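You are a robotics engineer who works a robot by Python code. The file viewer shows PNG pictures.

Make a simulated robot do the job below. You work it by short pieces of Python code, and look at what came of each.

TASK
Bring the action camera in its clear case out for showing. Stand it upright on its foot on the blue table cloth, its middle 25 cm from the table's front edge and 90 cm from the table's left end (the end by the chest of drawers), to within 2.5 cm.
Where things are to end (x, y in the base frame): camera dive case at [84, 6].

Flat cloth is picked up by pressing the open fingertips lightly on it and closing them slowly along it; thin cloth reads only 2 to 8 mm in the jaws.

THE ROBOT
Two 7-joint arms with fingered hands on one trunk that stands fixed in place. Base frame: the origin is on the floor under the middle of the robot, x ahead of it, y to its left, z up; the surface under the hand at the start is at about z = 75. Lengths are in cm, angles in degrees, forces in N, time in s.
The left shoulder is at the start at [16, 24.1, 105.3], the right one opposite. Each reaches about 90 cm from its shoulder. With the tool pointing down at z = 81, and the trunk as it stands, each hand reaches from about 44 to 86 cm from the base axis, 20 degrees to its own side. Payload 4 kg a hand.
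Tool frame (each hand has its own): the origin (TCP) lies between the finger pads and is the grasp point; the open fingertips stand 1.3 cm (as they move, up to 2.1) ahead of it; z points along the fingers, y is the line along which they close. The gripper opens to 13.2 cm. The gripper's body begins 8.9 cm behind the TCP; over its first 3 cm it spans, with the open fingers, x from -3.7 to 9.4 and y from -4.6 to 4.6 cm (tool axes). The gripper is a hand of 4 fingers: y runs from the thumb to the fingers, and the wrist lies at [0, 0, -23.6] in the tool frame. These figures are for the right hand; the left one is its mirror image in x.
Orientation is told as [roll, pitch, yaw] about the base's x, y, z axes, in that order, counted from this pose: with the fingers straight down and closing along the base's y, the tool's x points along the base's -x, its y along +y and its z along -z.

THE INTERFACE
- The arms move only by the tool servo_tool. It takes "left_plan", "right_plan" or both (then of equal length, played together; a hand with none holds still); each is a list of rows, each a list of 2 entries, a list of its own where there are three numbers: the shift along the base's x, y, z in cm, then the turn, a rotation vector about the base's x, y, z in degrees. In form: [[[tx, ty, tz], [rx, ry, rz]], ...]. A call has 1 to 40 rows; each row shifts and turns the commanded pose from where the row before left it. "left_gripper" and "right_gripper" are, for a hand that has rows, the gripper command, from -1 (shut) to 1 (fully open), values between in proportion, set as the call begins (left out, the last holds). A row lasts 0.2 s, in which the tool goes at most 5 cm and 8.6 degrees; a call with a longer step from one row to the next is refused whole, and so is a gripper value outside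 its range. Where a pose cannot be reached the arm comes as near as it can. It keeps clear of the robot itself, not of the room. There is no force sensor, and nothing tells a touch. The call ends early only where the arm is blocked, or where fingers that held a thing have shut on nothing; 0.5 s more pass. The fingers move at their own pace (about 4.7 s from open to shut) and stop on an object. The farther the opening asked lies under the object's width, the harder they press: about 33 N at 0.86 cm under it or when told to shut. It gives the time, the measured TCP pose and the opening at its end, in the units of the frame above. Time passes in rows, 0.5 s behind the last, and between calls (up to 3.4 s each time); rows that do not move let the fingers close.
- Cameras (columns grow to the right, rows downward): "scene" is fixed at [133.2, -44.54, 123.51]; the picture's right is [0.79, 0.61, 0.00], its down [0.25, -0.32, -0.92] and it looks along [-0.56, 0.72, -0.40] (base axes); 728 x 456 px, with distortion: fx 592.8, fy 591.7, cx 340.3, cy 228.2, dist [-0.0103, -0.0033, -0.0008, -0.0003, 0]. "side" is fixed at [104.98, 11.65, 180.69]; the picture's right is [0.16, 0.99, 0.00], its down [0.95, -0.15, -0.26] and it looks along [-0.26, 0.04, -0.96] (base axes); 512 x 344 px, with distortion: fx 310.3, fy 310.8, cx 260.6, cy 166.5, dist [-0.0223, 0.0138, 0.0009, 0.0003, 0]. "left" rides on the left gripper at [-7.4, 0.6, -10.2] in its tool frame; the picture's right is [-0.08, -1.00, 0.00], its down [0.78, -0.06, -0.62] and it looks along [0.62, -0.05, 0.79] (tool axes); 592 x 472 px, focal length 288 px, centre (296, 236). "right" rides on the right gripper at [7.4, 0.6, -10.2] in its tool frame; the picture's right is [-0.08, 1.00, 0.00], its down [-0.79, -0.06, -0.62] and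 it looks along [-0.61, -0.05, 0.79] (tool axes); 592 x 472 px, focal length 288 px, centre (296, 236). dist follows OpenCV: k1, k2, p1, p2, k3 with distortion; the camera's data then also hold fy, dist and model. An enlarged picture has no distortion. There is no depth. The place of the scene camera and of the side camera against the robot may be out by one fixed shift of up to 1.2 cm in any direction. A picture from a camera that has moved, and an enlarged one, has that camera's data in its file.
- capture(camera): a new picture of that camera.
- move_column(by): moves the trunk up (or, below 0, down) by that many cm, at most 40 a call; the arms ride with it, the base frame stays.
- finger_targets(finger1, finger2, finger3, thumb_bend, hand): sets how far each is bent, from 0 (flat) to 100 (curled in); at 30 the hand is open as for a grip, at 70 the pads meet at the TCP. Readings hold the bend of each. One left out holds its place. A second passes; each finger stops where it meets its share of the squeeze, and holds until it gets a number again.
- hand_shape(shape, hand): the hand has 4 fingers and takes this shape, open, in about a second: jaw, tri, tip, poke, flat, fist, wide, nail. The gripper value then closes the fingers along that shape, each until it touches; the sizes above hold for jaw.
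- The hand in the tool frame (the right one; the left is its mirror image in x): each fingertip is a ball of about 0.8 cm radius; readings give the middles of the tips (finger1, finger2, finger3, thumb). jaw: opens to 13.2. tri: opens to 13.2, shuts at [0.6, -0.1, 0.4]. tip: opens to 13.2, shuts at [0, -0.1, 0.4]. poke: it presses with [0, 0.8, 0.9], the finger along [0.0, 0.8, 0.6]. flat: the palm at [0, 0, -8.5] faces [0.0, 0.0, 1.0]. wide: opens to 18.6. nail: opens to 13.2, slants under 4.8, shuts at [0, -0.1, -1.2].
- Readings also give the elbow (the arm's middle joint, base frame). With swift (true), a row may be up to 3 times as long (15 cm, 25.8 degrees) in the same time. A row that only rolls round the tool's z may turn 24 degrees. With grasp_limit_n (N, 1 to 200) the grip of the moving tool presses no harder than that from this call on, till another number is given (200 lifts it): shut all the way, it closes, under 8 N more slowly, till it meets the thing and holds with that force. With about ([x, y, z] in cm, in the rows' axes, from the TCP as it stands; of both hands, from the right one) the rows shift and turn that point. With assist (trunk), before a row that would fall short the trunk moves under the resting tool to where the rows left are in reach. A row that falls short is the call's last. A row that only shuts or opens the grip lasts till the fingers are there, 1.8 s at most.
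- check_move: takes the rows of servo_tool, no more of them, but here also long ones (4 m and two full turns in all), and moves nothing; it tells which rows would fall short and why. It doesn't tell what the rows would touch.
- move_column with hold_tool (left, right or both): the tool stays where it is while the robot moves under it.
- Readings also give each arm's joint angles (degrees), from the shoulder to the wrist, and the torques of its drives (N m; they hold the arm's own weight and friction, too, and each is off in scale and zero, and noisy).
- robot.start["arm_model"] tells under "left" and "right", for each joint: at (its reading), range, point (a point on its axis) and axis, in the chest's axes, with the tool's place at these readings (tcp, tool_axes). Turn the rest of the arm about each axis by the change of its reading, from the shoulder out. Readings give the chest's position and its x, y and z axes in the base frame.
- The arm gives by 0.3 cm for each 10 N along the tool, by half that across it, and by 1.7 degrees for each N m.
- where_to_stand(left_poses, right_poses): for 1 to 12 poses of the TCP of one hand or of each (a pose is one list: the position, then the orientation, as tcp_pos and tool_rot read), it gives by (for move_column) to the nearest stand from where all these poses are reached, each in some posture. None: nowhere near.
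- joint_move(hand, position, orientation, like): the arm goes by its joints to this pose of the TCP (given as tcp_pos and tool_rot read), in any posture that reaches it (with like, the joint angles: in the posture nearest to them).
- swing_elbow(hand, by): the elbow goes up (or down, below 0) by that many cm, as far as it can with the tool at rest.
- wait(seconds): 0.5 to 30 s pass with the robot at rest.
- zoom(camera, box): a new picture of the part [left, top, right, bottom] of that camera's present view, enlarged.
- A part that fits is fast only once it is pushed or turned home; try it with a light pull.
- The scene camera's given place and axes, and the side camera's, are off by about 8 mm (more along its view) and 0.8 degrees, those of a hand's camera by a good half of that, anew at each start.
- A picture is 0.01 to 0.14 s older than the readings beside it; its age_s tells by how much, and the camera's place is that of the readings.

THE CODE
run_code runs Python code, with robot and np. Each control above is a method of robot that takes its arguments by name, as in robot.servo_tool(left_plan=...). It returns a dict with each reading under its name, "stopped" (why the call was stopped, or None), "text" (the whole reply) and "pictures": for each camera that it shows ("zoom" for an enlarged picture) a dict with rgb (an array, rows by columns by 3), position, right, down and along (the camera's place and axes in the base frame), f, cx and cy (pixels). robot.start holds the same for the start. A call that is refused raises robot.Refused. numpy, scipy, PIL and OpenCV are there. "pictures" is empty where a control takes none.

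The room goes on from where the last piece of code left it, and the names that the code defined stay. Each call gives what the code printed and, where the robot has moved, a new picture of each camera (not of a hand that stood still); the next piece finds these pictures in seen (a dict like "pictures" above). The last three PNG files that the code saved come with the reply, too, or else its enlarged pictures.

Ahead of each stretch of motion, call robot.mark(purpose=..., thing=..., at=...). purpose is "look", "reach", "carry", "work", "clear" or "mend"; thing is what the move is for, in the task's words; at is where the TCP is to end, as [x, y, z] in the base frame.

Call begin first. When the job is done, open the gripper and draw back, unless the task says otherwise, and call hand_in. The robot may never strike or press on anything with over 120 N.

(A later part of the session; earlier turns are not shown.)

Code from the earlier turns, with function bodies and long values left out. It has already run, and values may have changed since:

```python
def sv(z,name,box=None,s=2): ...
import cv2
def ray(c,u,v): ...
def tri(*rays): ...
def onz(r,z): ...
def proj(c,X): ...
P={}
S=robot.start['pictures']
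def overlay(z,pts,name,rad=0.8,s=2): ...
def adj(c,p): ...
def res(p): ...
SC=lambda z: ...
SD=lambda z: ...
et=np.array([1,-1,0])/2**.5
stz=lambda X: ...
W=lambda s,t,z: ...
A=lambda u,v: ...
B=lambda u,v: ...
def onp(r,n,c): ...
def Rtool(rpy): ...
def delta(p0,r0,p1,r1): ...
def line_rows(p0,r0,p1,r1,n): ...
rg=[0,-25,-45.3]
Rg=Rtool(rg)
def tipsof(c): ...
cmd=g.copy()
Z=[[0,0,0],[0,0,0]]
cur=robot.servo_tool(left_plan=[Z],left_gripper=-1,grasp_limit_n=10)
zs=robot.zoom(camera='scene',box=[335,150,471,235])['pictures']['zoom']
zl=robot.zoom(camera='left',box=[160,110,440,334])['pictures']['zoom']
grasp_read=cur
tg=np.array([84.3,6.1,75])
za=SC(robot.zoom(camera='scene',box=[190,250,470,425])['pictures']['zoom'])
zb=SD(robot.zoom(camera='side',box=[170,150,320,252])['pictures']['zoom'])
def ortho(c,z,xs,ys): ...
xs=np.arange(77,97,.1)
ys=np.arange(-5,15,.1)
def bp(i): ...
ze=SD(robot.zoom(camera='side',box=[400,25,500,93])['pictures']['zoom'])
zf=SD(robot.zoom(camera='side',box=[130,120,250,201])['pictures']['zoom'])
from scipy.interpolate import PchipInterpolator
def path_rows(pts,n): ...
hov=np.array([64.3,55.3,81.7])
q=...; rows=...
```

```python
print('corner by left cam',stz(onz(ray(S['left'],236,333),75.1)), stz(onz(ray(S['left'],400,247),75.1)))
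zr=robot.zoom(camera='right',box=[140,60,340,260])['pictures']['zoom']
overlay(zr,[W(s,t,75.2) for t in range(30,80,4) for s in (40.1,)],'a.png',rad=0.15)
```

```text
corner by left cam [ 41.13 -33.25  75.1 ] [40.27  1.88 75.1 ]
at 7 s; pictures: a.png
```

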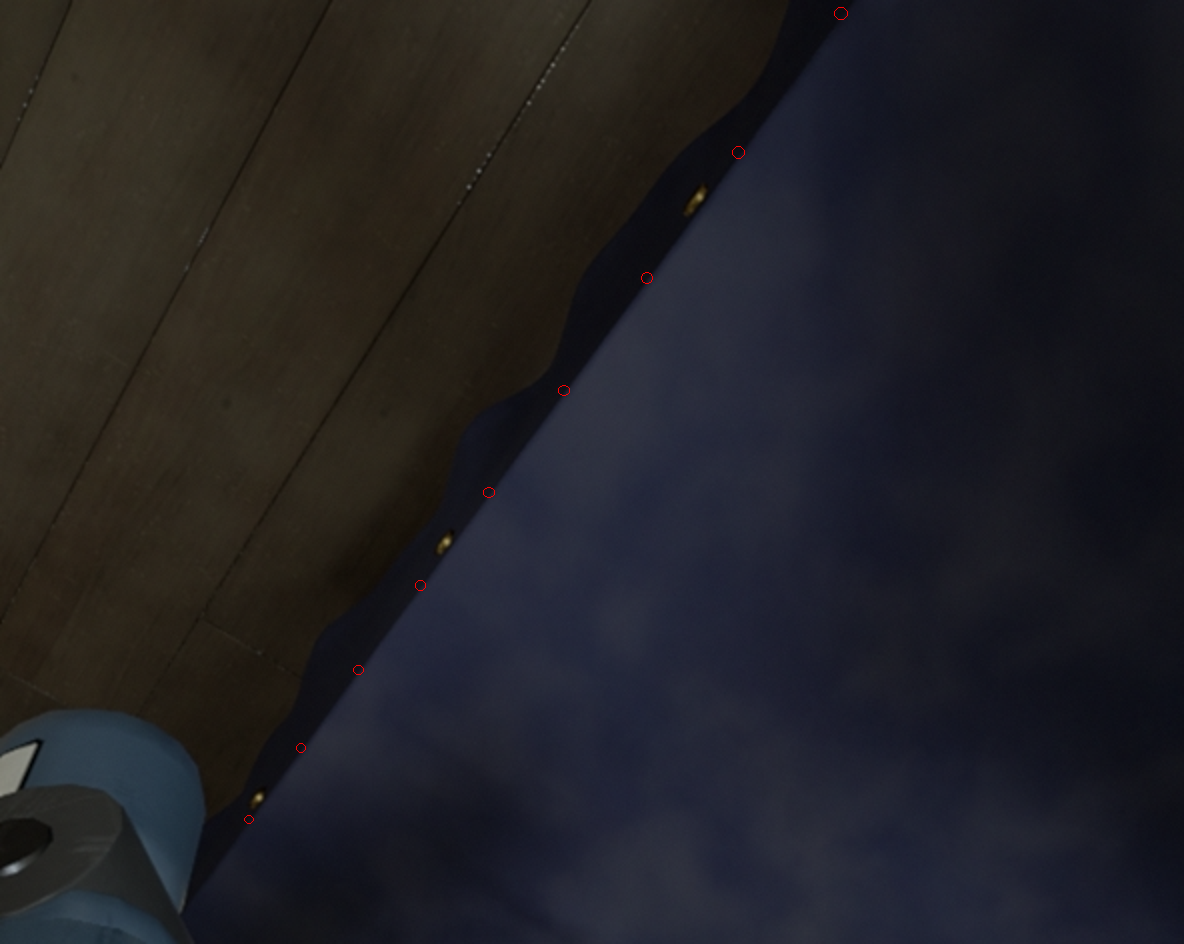

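```python
hov=np.array([64.8,55.9,81.7])
rows,q=path_rows([stz(cmd),[84.1,26.5,91.5],[83.6,28.5,94.8],[79.5,35,95.6],[72,45.5,94],[66,54.3,88],[64.8,55.9,83.5],hov],22)
ck=robot.check_move(left_plan=rows)['text'];print(ck)
assert ck.startswith('every row')
robot.mark(purpose='carry',thing='action camera in its clear case',at=list(map(float,W(64.8,55.9,80.4))))
cur=robot.servo_tool(left_plan=rows)
cmd=W(*hov)
print(cmd,cur['stopped'],cur['text'])
c=proj(SC(S['scene']),cmd-[0,0,1.5]);d=proj(SD(S['side']),cmd-[0,0,1])
zs=SC(robot.zoom(camera='scene',box=[int(c[0]-88),int(c[1]-55),int(c[0]+88),int(c[1]+55)])['pictures']['zoom'])
zd=SD(robot.zoom(camera='side',box=[int(d[0]-42),int(d[1]-28),int(d[0]+42),int(d[1]+28)])['pictures']['zoom'])
zl=robot.zoom(camera='left',box=[160,110,440,334])['pictures']['zoom']
def svg(z,name,s=2,g=0.6):
    sv({'rgb':(255*(z['rgb']/255.)**g).astype(np.uint8)},name,None,s)
svg(zs,'a.png');sv(zl,'b.png');svg(zd,'c.png',3)
```

```text
every row is in reach
left fingertips at the last pose, as now bent (base frame): [[89.0, 6.7, 82.2], [87.5, 8.1, 81.2], [86.0, 9.6, 80.3], [83.2, 4.0, 81.4]]
[85.35  6.29 81.7 ] None time: 11.3
left_tcp_pos: [85.32, 6.28, 81.57]
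left_tool_rot: [-0.2, -24.8, -45.5]
left_finger_gap: 4.12
left_shape: jaw
left_bend: [58.0, 58.0, 58.0, 57.0]
left_fingertips: [[-2.33, 2.86, 0.48], [-0.02, 2.79, 0.47], [2.27, 2.8, 0.57], [0.06, -3.16, 0.39]]
left_joint angles: [134.5, -16.0, -14.4, 44.4, 43.0, -50.2, 34.3]
left_joint torques: [20.89, 1.97, -0.98, -6.45, 0.41, 0.38, -0.01]
left_elbow: [48.65, 15.58, 113.11]
right_tcp_pos: [63.63, -4.01, 102.55]
right_tool_rot: [0.0, -0.1, 0.1]
right_finger_gap: 13.17
right_shape: jaw
right_bend: [30.0, 30.0, 30.0, 30.0]
right_fingertips: [[2.32, 7.37, 0.54], [-0.02, 7.44, 0.5], [-2.26, 7.45, 0.51], [-0.04, -7.48, 0.45]]
right_joint angles: [165.6, 4.6, 45.6, 76.4, -30.9, -77.6, -46.4]
right_joint torques: [16.04, 2.64, 4.11, -4.57, 0.04, 0.24, -0.19]
right_elbow: [39.79, -24.69, 130.08]
left joints allow a turn about the tool's z of: [230.0, 0.0]
trunk travel left (down, up): [-7.3, 27.8]
chest position: [14.16, -0.01, 106.07]
chest axes: [[0.9024, 0.0, -0.4309], [0.0, 1.0, 0.0], [0.4309, 0.0, 0.9024]]
at 11 s; pictures: scene, left, side, a.png, b.png, c.png
```

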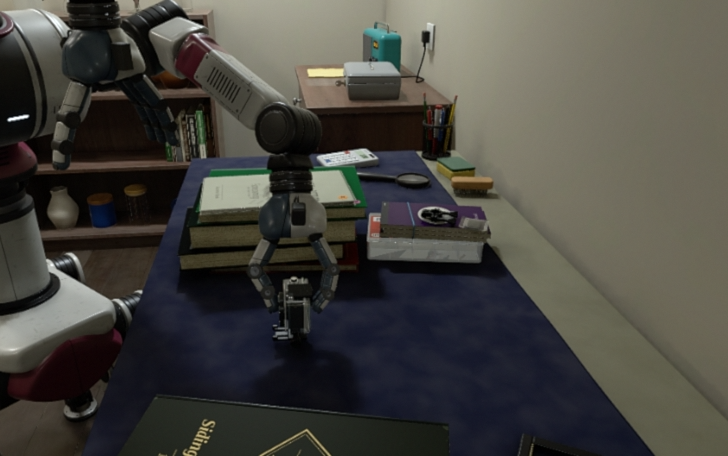

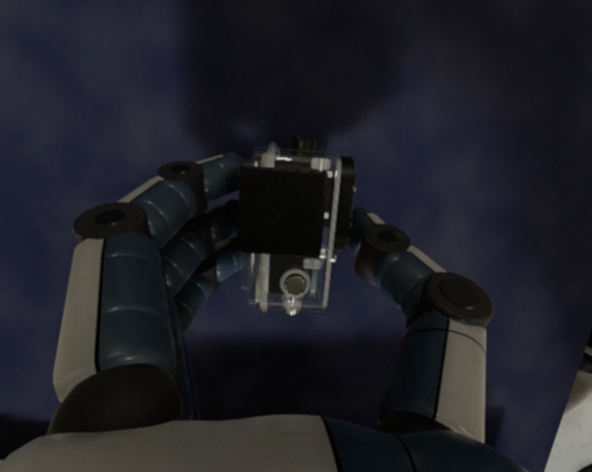

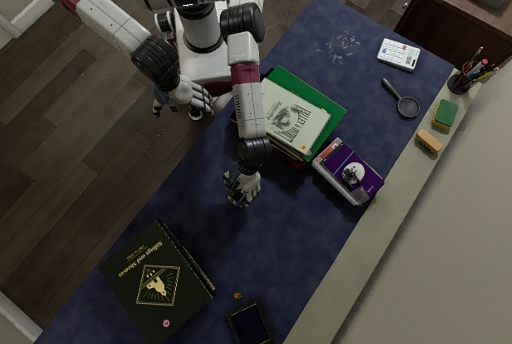

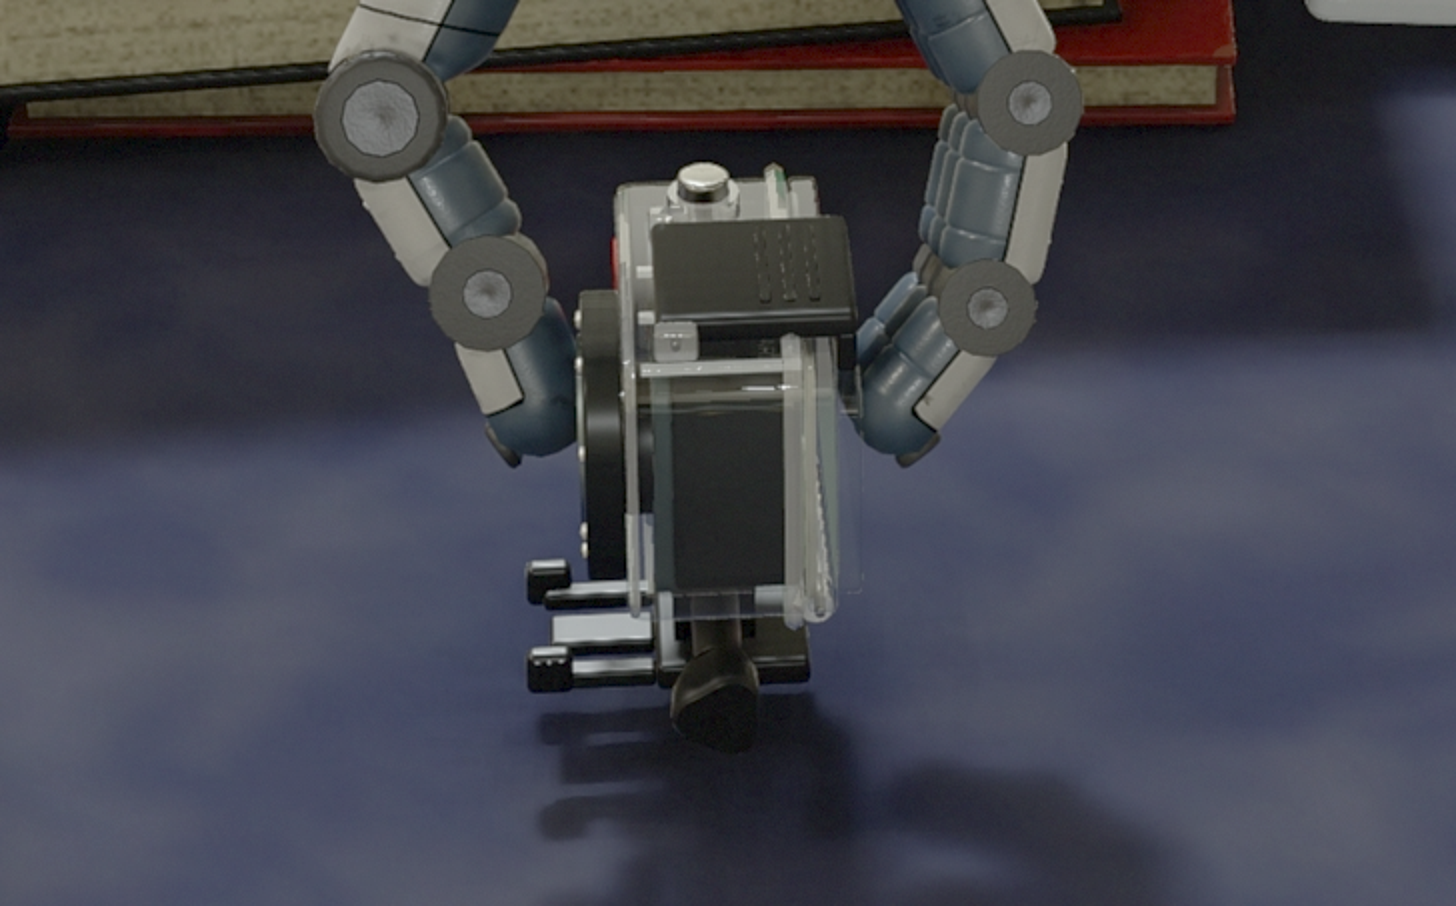

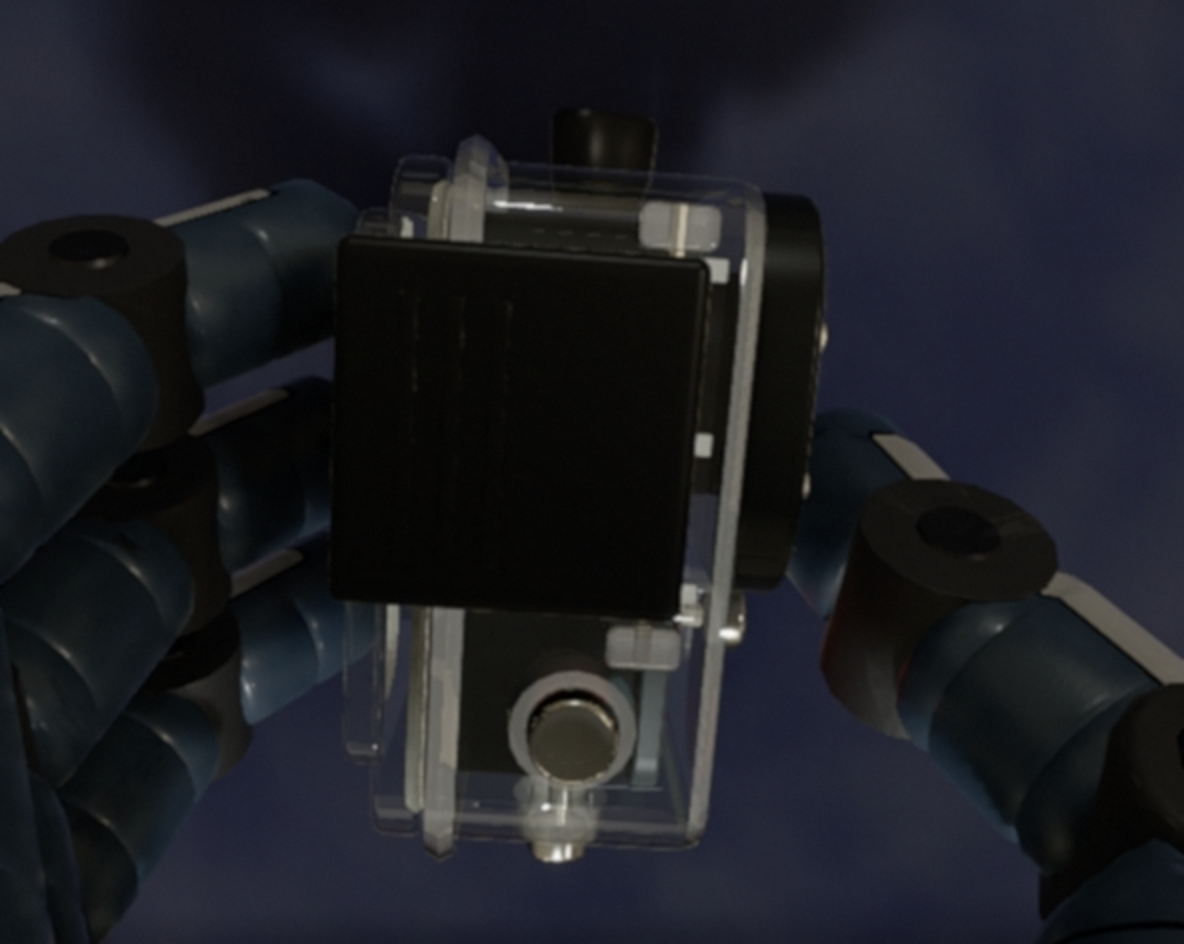

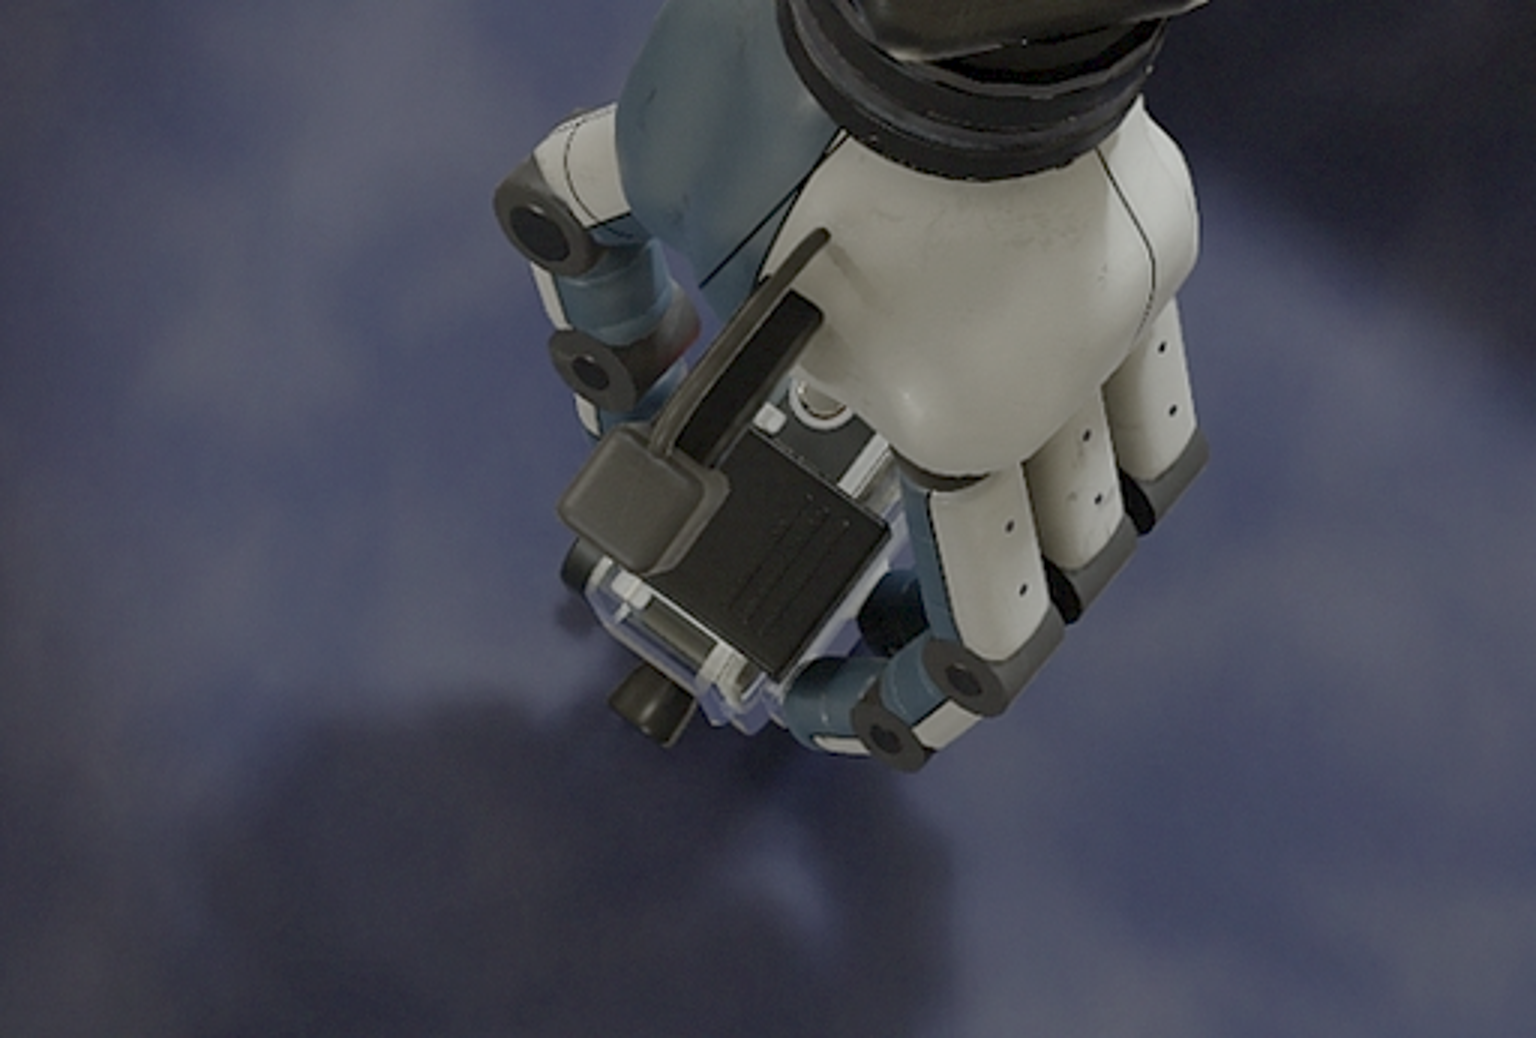

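```python
for k,(a,b) in {'shutter':((703,178),(822,393)),'l_fb':((845,217),(888,527)),'l_nb':((853,312),(780,674))}.items():
    X,e=tri(ray(zs,a[0]/2,a[1]/2),ray(zd,b[0]/3,b[1]/3));print(k,X,np.round(e,2),X-P[k],'foot z',81.85+X[2]-P[k][2])
print(np.array(cur['left_tcp_pos'])-grasp_read['left_tcp_pos'])
```

```text
shutter [83.84  7.47 84.52] [0.01 0.01] [  7.24 -34.39  -5.28] foot z 76.56991138340048
l_fb [86.31  8.24 84.28] [0.01 0.01] [  7.24 -34.36  -5.29] foot z 76.56372153861969
l_nb [88.48  6.01 84.28] [0.05 0.05] [  7.24 -34.38  -5.26] foot z 76.58701634411717
[  7.28 -34.39  -5.59]
at 11 s; pictures: none, as the robot has not moved
```

```python
pl=cmd-[0,0,1.42]
robot.mark(purpose='carry',thing='action camera in its clear case',at=list(map(float,pl)))
cur=robot.servo_tool(left_plan=[[[0,0,-dz],[0,0,0]] for dz in (0.5,0.45,0.3,0.17)])
cmd=pl
print(cmd,cur['stopped'],cur['left_tcp_pos'],cur['left_tool_rot'],cur['left_finger_gap'],cur['left_joint torques'])
zs=SC(robot.zoom(camera='scene',box=[int(c[0]-88),int(c[1]-55),int(c[0]+88),int(c[1]+55)])['pictures']['zoom'])
zl=robot.zoom(camera='left',box=[160,110,440,334])['pictures']['zoom']
svg(zs,'a.png');sv(zl,'b.png')
```

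```text
[85.35  6.29 80.28] None [85.39, 6.28, 80.38] [-0.2, -24.8, -45.5] 4.12 [19.41, 2.19, -1.25, -6.25, 0.2, 0.35, 0.05]
at 12 s; pictures: scene, left, side, a.png, b.png
```

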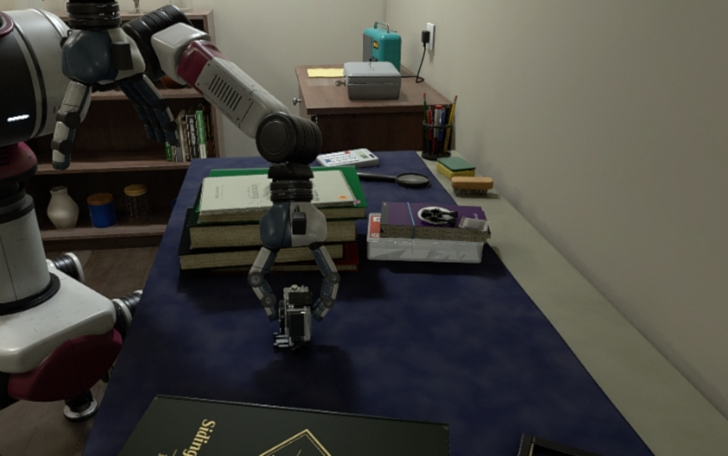

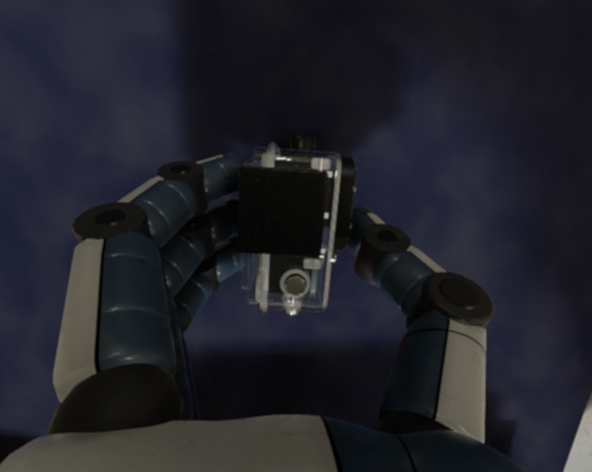

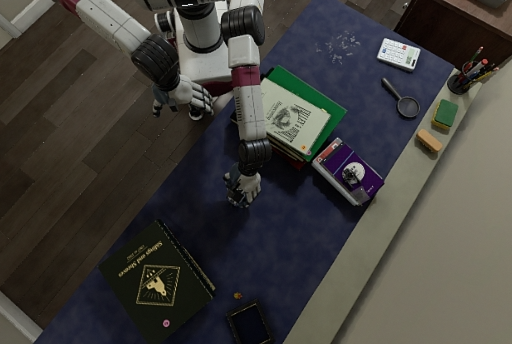

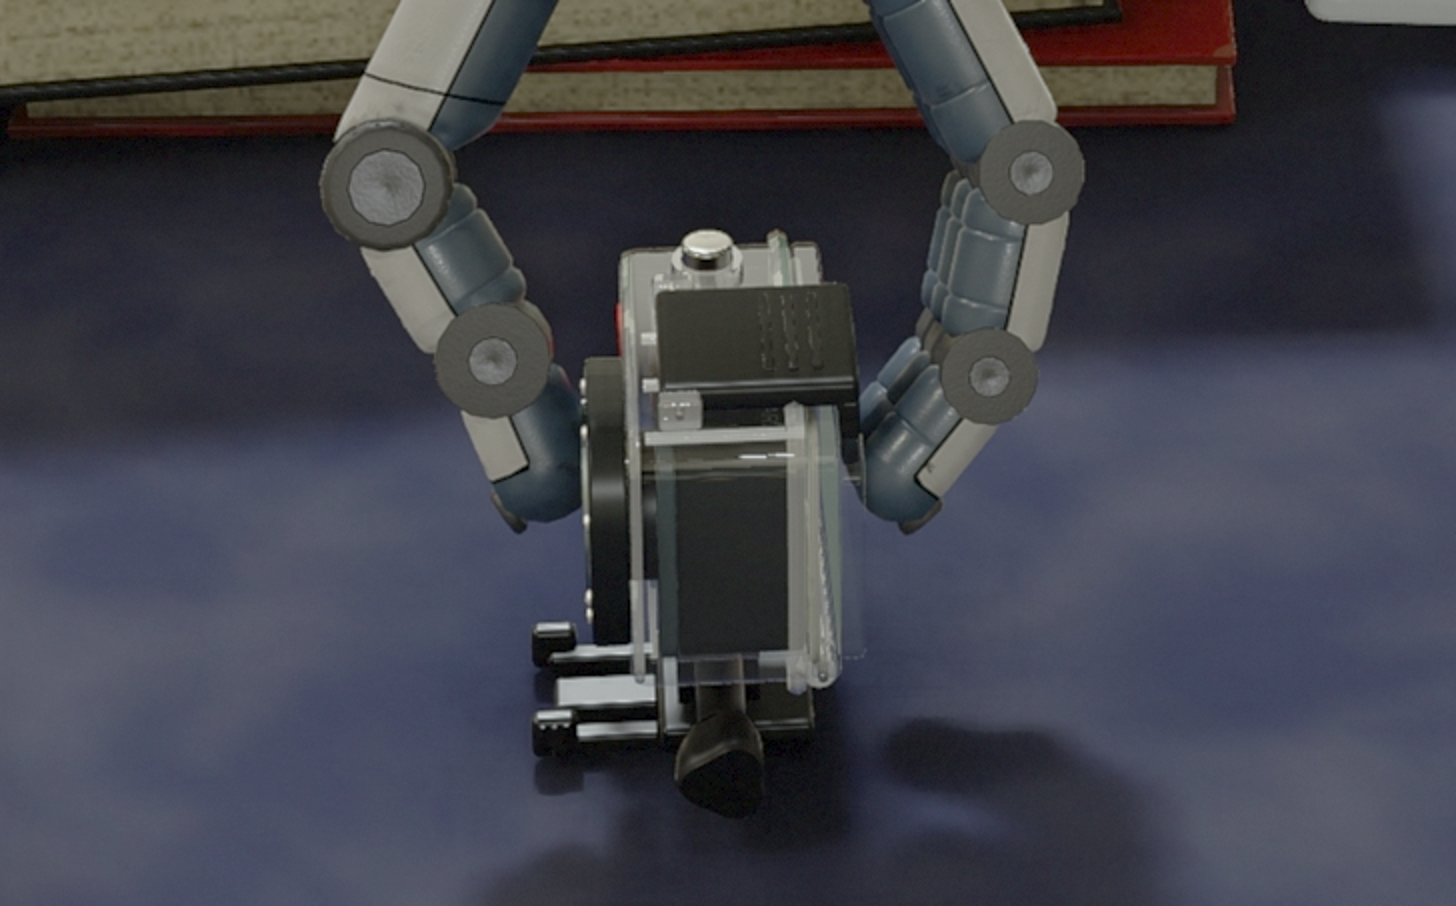

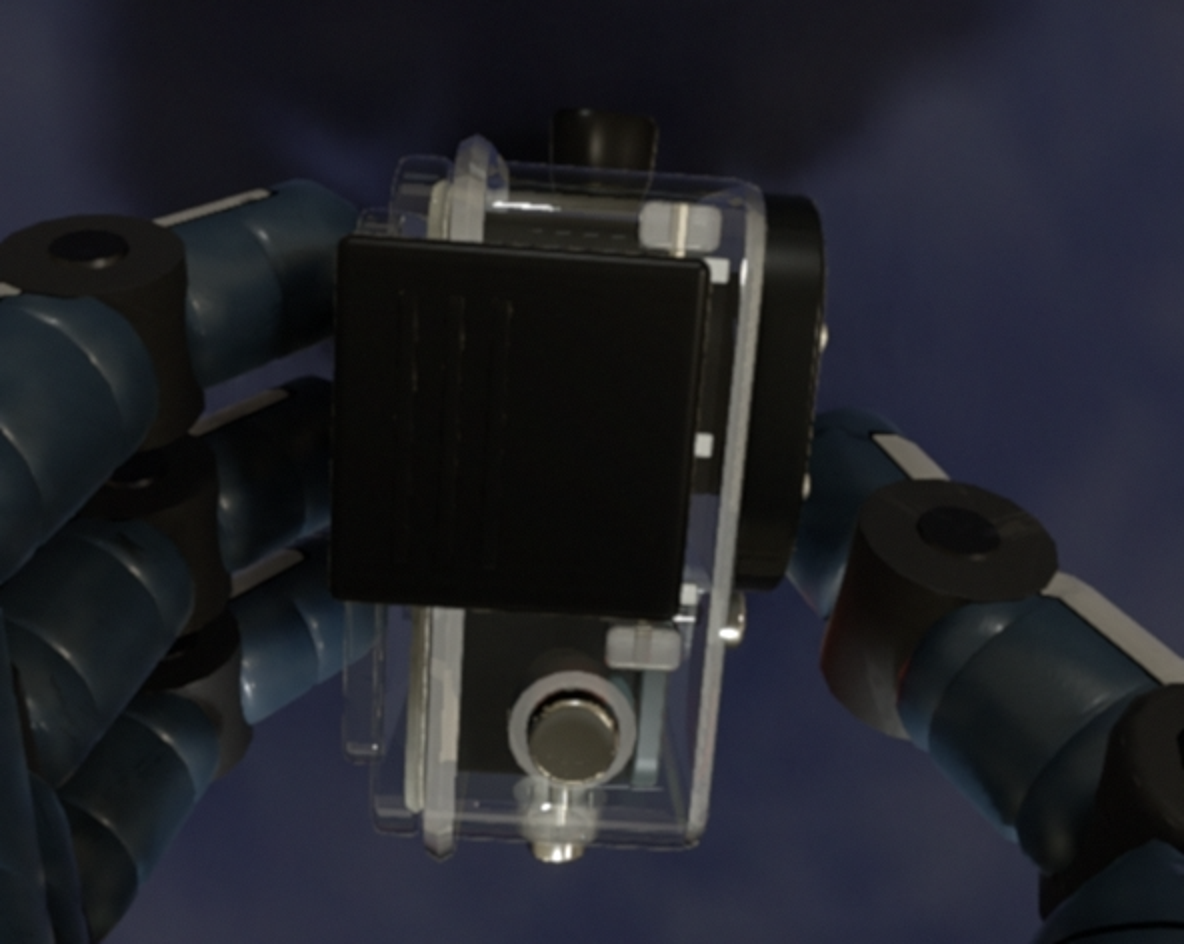

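```python
X=onp(ray(zs,707/2,244/2),et,np.array([83.84,7.47,0])@et);print(X,'foot',81.85+X[2]-P['shutter'][2])
back=cmd-11*Rg[:,2]+[0,0,5]
print(back,robot.check_move(left_plan=line_rows(cmd,rg,back,rg,8))['text'])
```

```text
[83.85  7.48 83.24] foot 75.29881205191275
[82.08  9.6  95.25] every row is in reach
left fingertips at the last pose, as now bent (base frame): [[85.7, 9.9, 95.8], [84.2, 11.4, 94.8], [82.8, 12.9, 93.8], [80.0, 7.3, 95.0]]
at 12 s; pictures: scene, side
```

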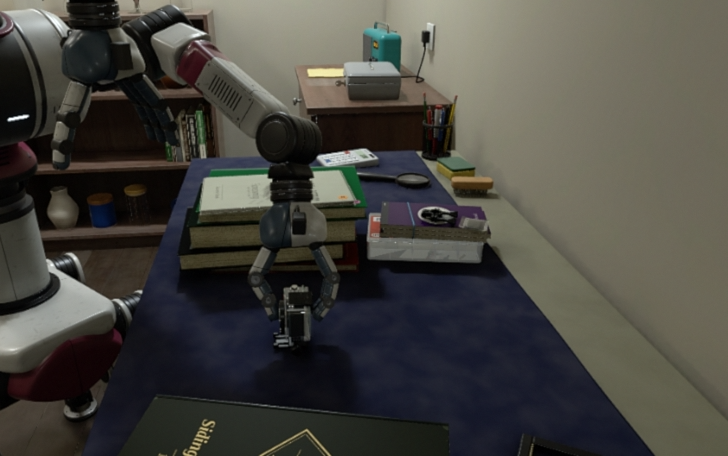

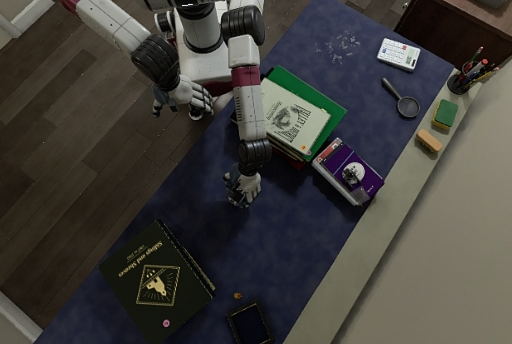

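```python
back=cmd-15*Rg[:,2]+[0,0,4]
rows=line_rows(cmd,rg,back,rg,9)
assert robot.check_move(left_plan=rows)['text'].startswith('every row')
robot.mark(purpose='clear',thing='action camera in its clear case',at=list(map(float,back)))
cur=robot.servo_tool(left_plan=[Z],left_gripper=0.15)
print(cur['stopped'],cur['left_finger_gap'])
assert cur['left_finger_gap']>6.3
cur=robot.servo_tool(left_plan=rows,left_gripper=1)
cmd=back
print(cur['stopped'],cur['left_tcp_pos'],cur['left_finger_gap'])
zs=SC(robot.zoom(camera='scene',box=[int(c[0]-88),int(c[1]-55),int(c[0]+88),int(c[1]+55)])['pictures']['zoom'])
zd=SD(robot.zoom(camera='side',box=[int(d[0]-42),int(d[1]-28),int(d[0]+42),int(d[1]+28)])['pictures']['zoom'])
svg(zs,'a.png');svg(zd,'b.png',3)
sv(robot.zoom(camera='scene',box=[160,140,500,330])['pictures']['zoom'],'c.png')
```

```text
None 7.56
None [80.81, 10.88, 97.83] 13.15
at 16 s; pictures: scene, left, side, a.png, b.png, c.png
```

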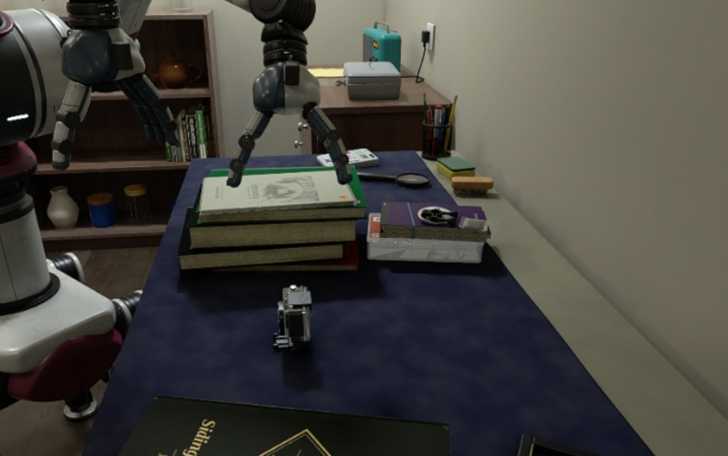

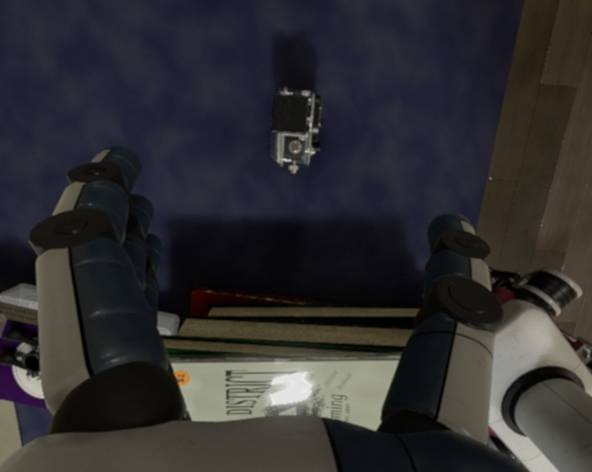

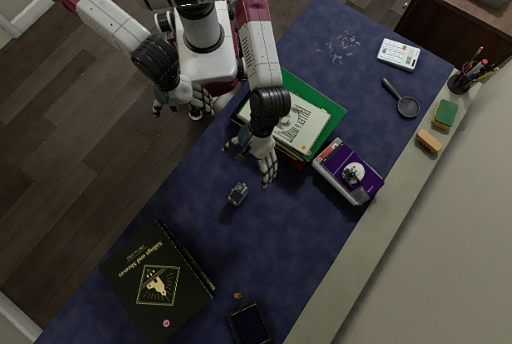

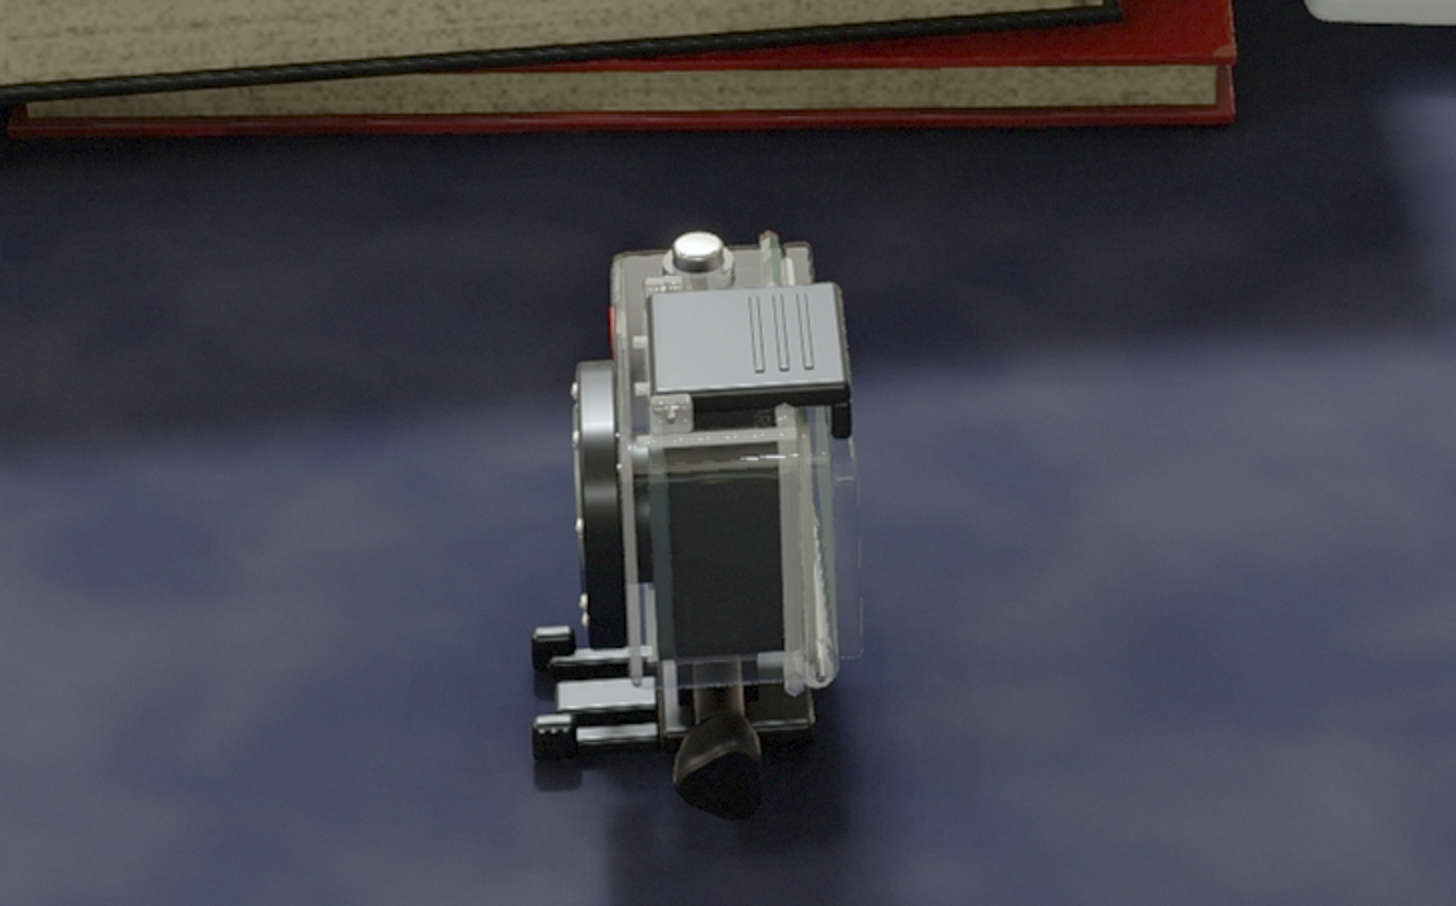

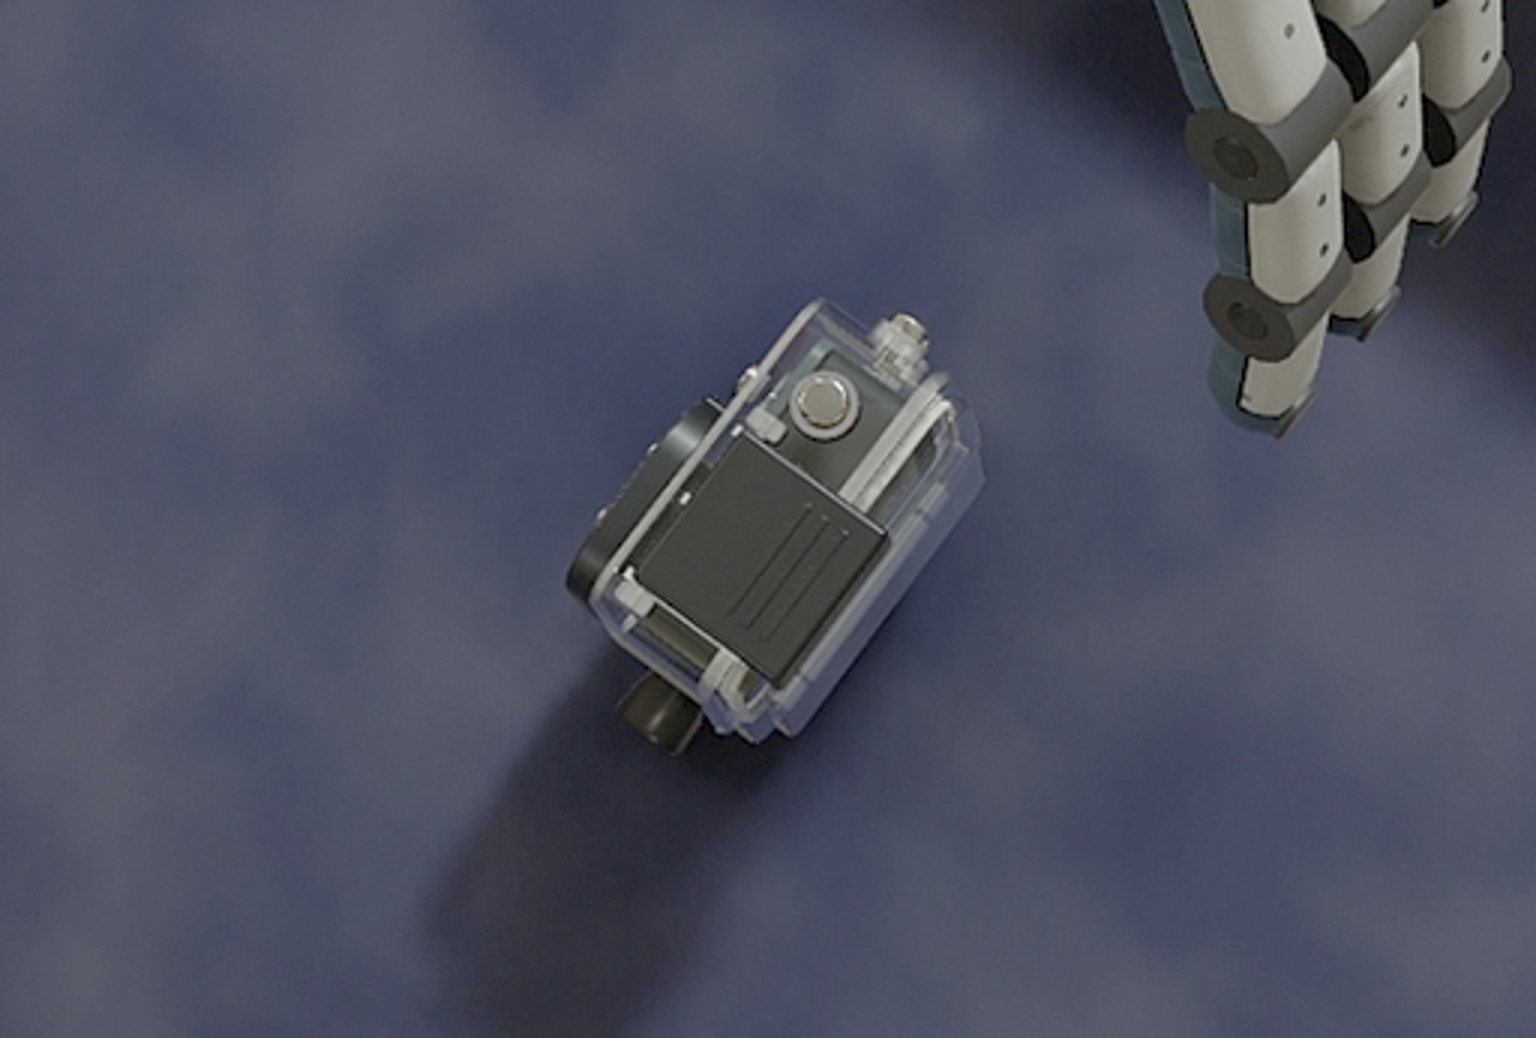

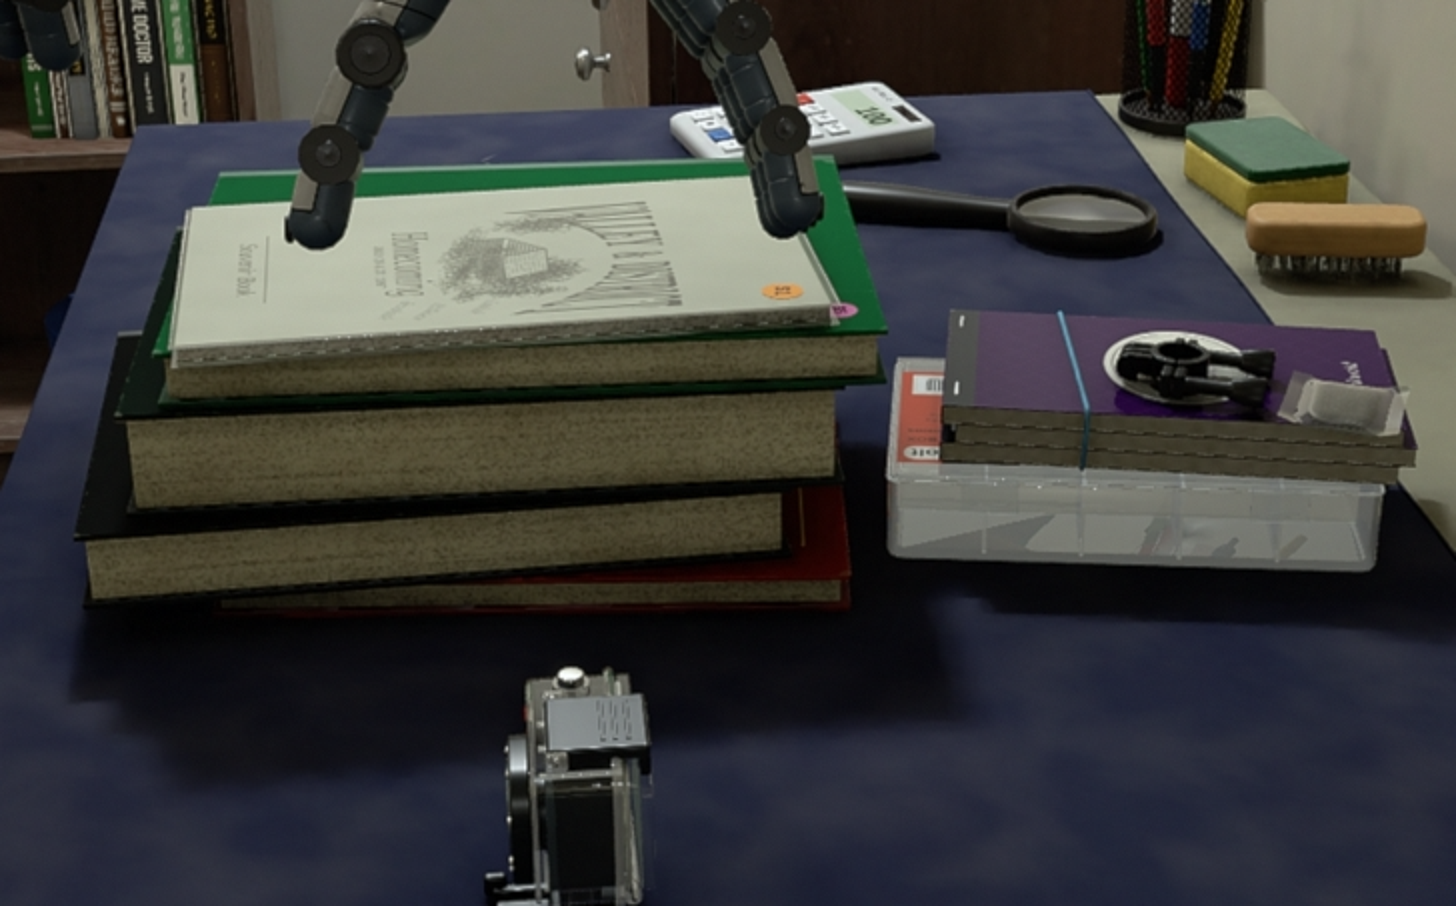

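```python
D=[]
for k,(a,b) in {'shutter':((698,247),(823,400)),'l_fb':((838,285),(888,533)),'l_nb':((847,383),(781,681)),'l_ff':((650,294),(744,435))}.items():
    X,e=tri(ray(zs,a[0]/2,a[1]/2),ray(zd,b[0]/3,b[1]/3));D.append(X-P[k]);print(k,X,np.round(e,2),D[-1])
m=W(83.8,26.45,86)+np.mean(D,0);print('middle',m,'from front',stz(m)[0]-40.2,'from left end',stz(m)[1]+33.3,'from [84,6]',np.linalg.norm(m[:2]-[84,6]))
```

```text
shutter [83.69  7.41 83.16] [0. 0.] [  7.09 -34.44  -6.64]
l_fb [86.16  8.18 82.95] [0.01 0.01] [  7.09 -34.42  -6.61]
l_nb [88.38  5.93 82.96] [0.06 0.06] [  7.14 -34.45  -6.59]
l_ff [84.02  5.93 83.05] [0.04 0.04] [  7.12 -34.53  -6.57]
middle [85.07  6.09 79.4 ] from front 24.259391694641252 from left end 89.14514755987514 from [84,6] 1.072040997223026
at 16 s; pictures: none, as the robot has not moved
```

Request:
hand_in()

```text
Handed in.
```

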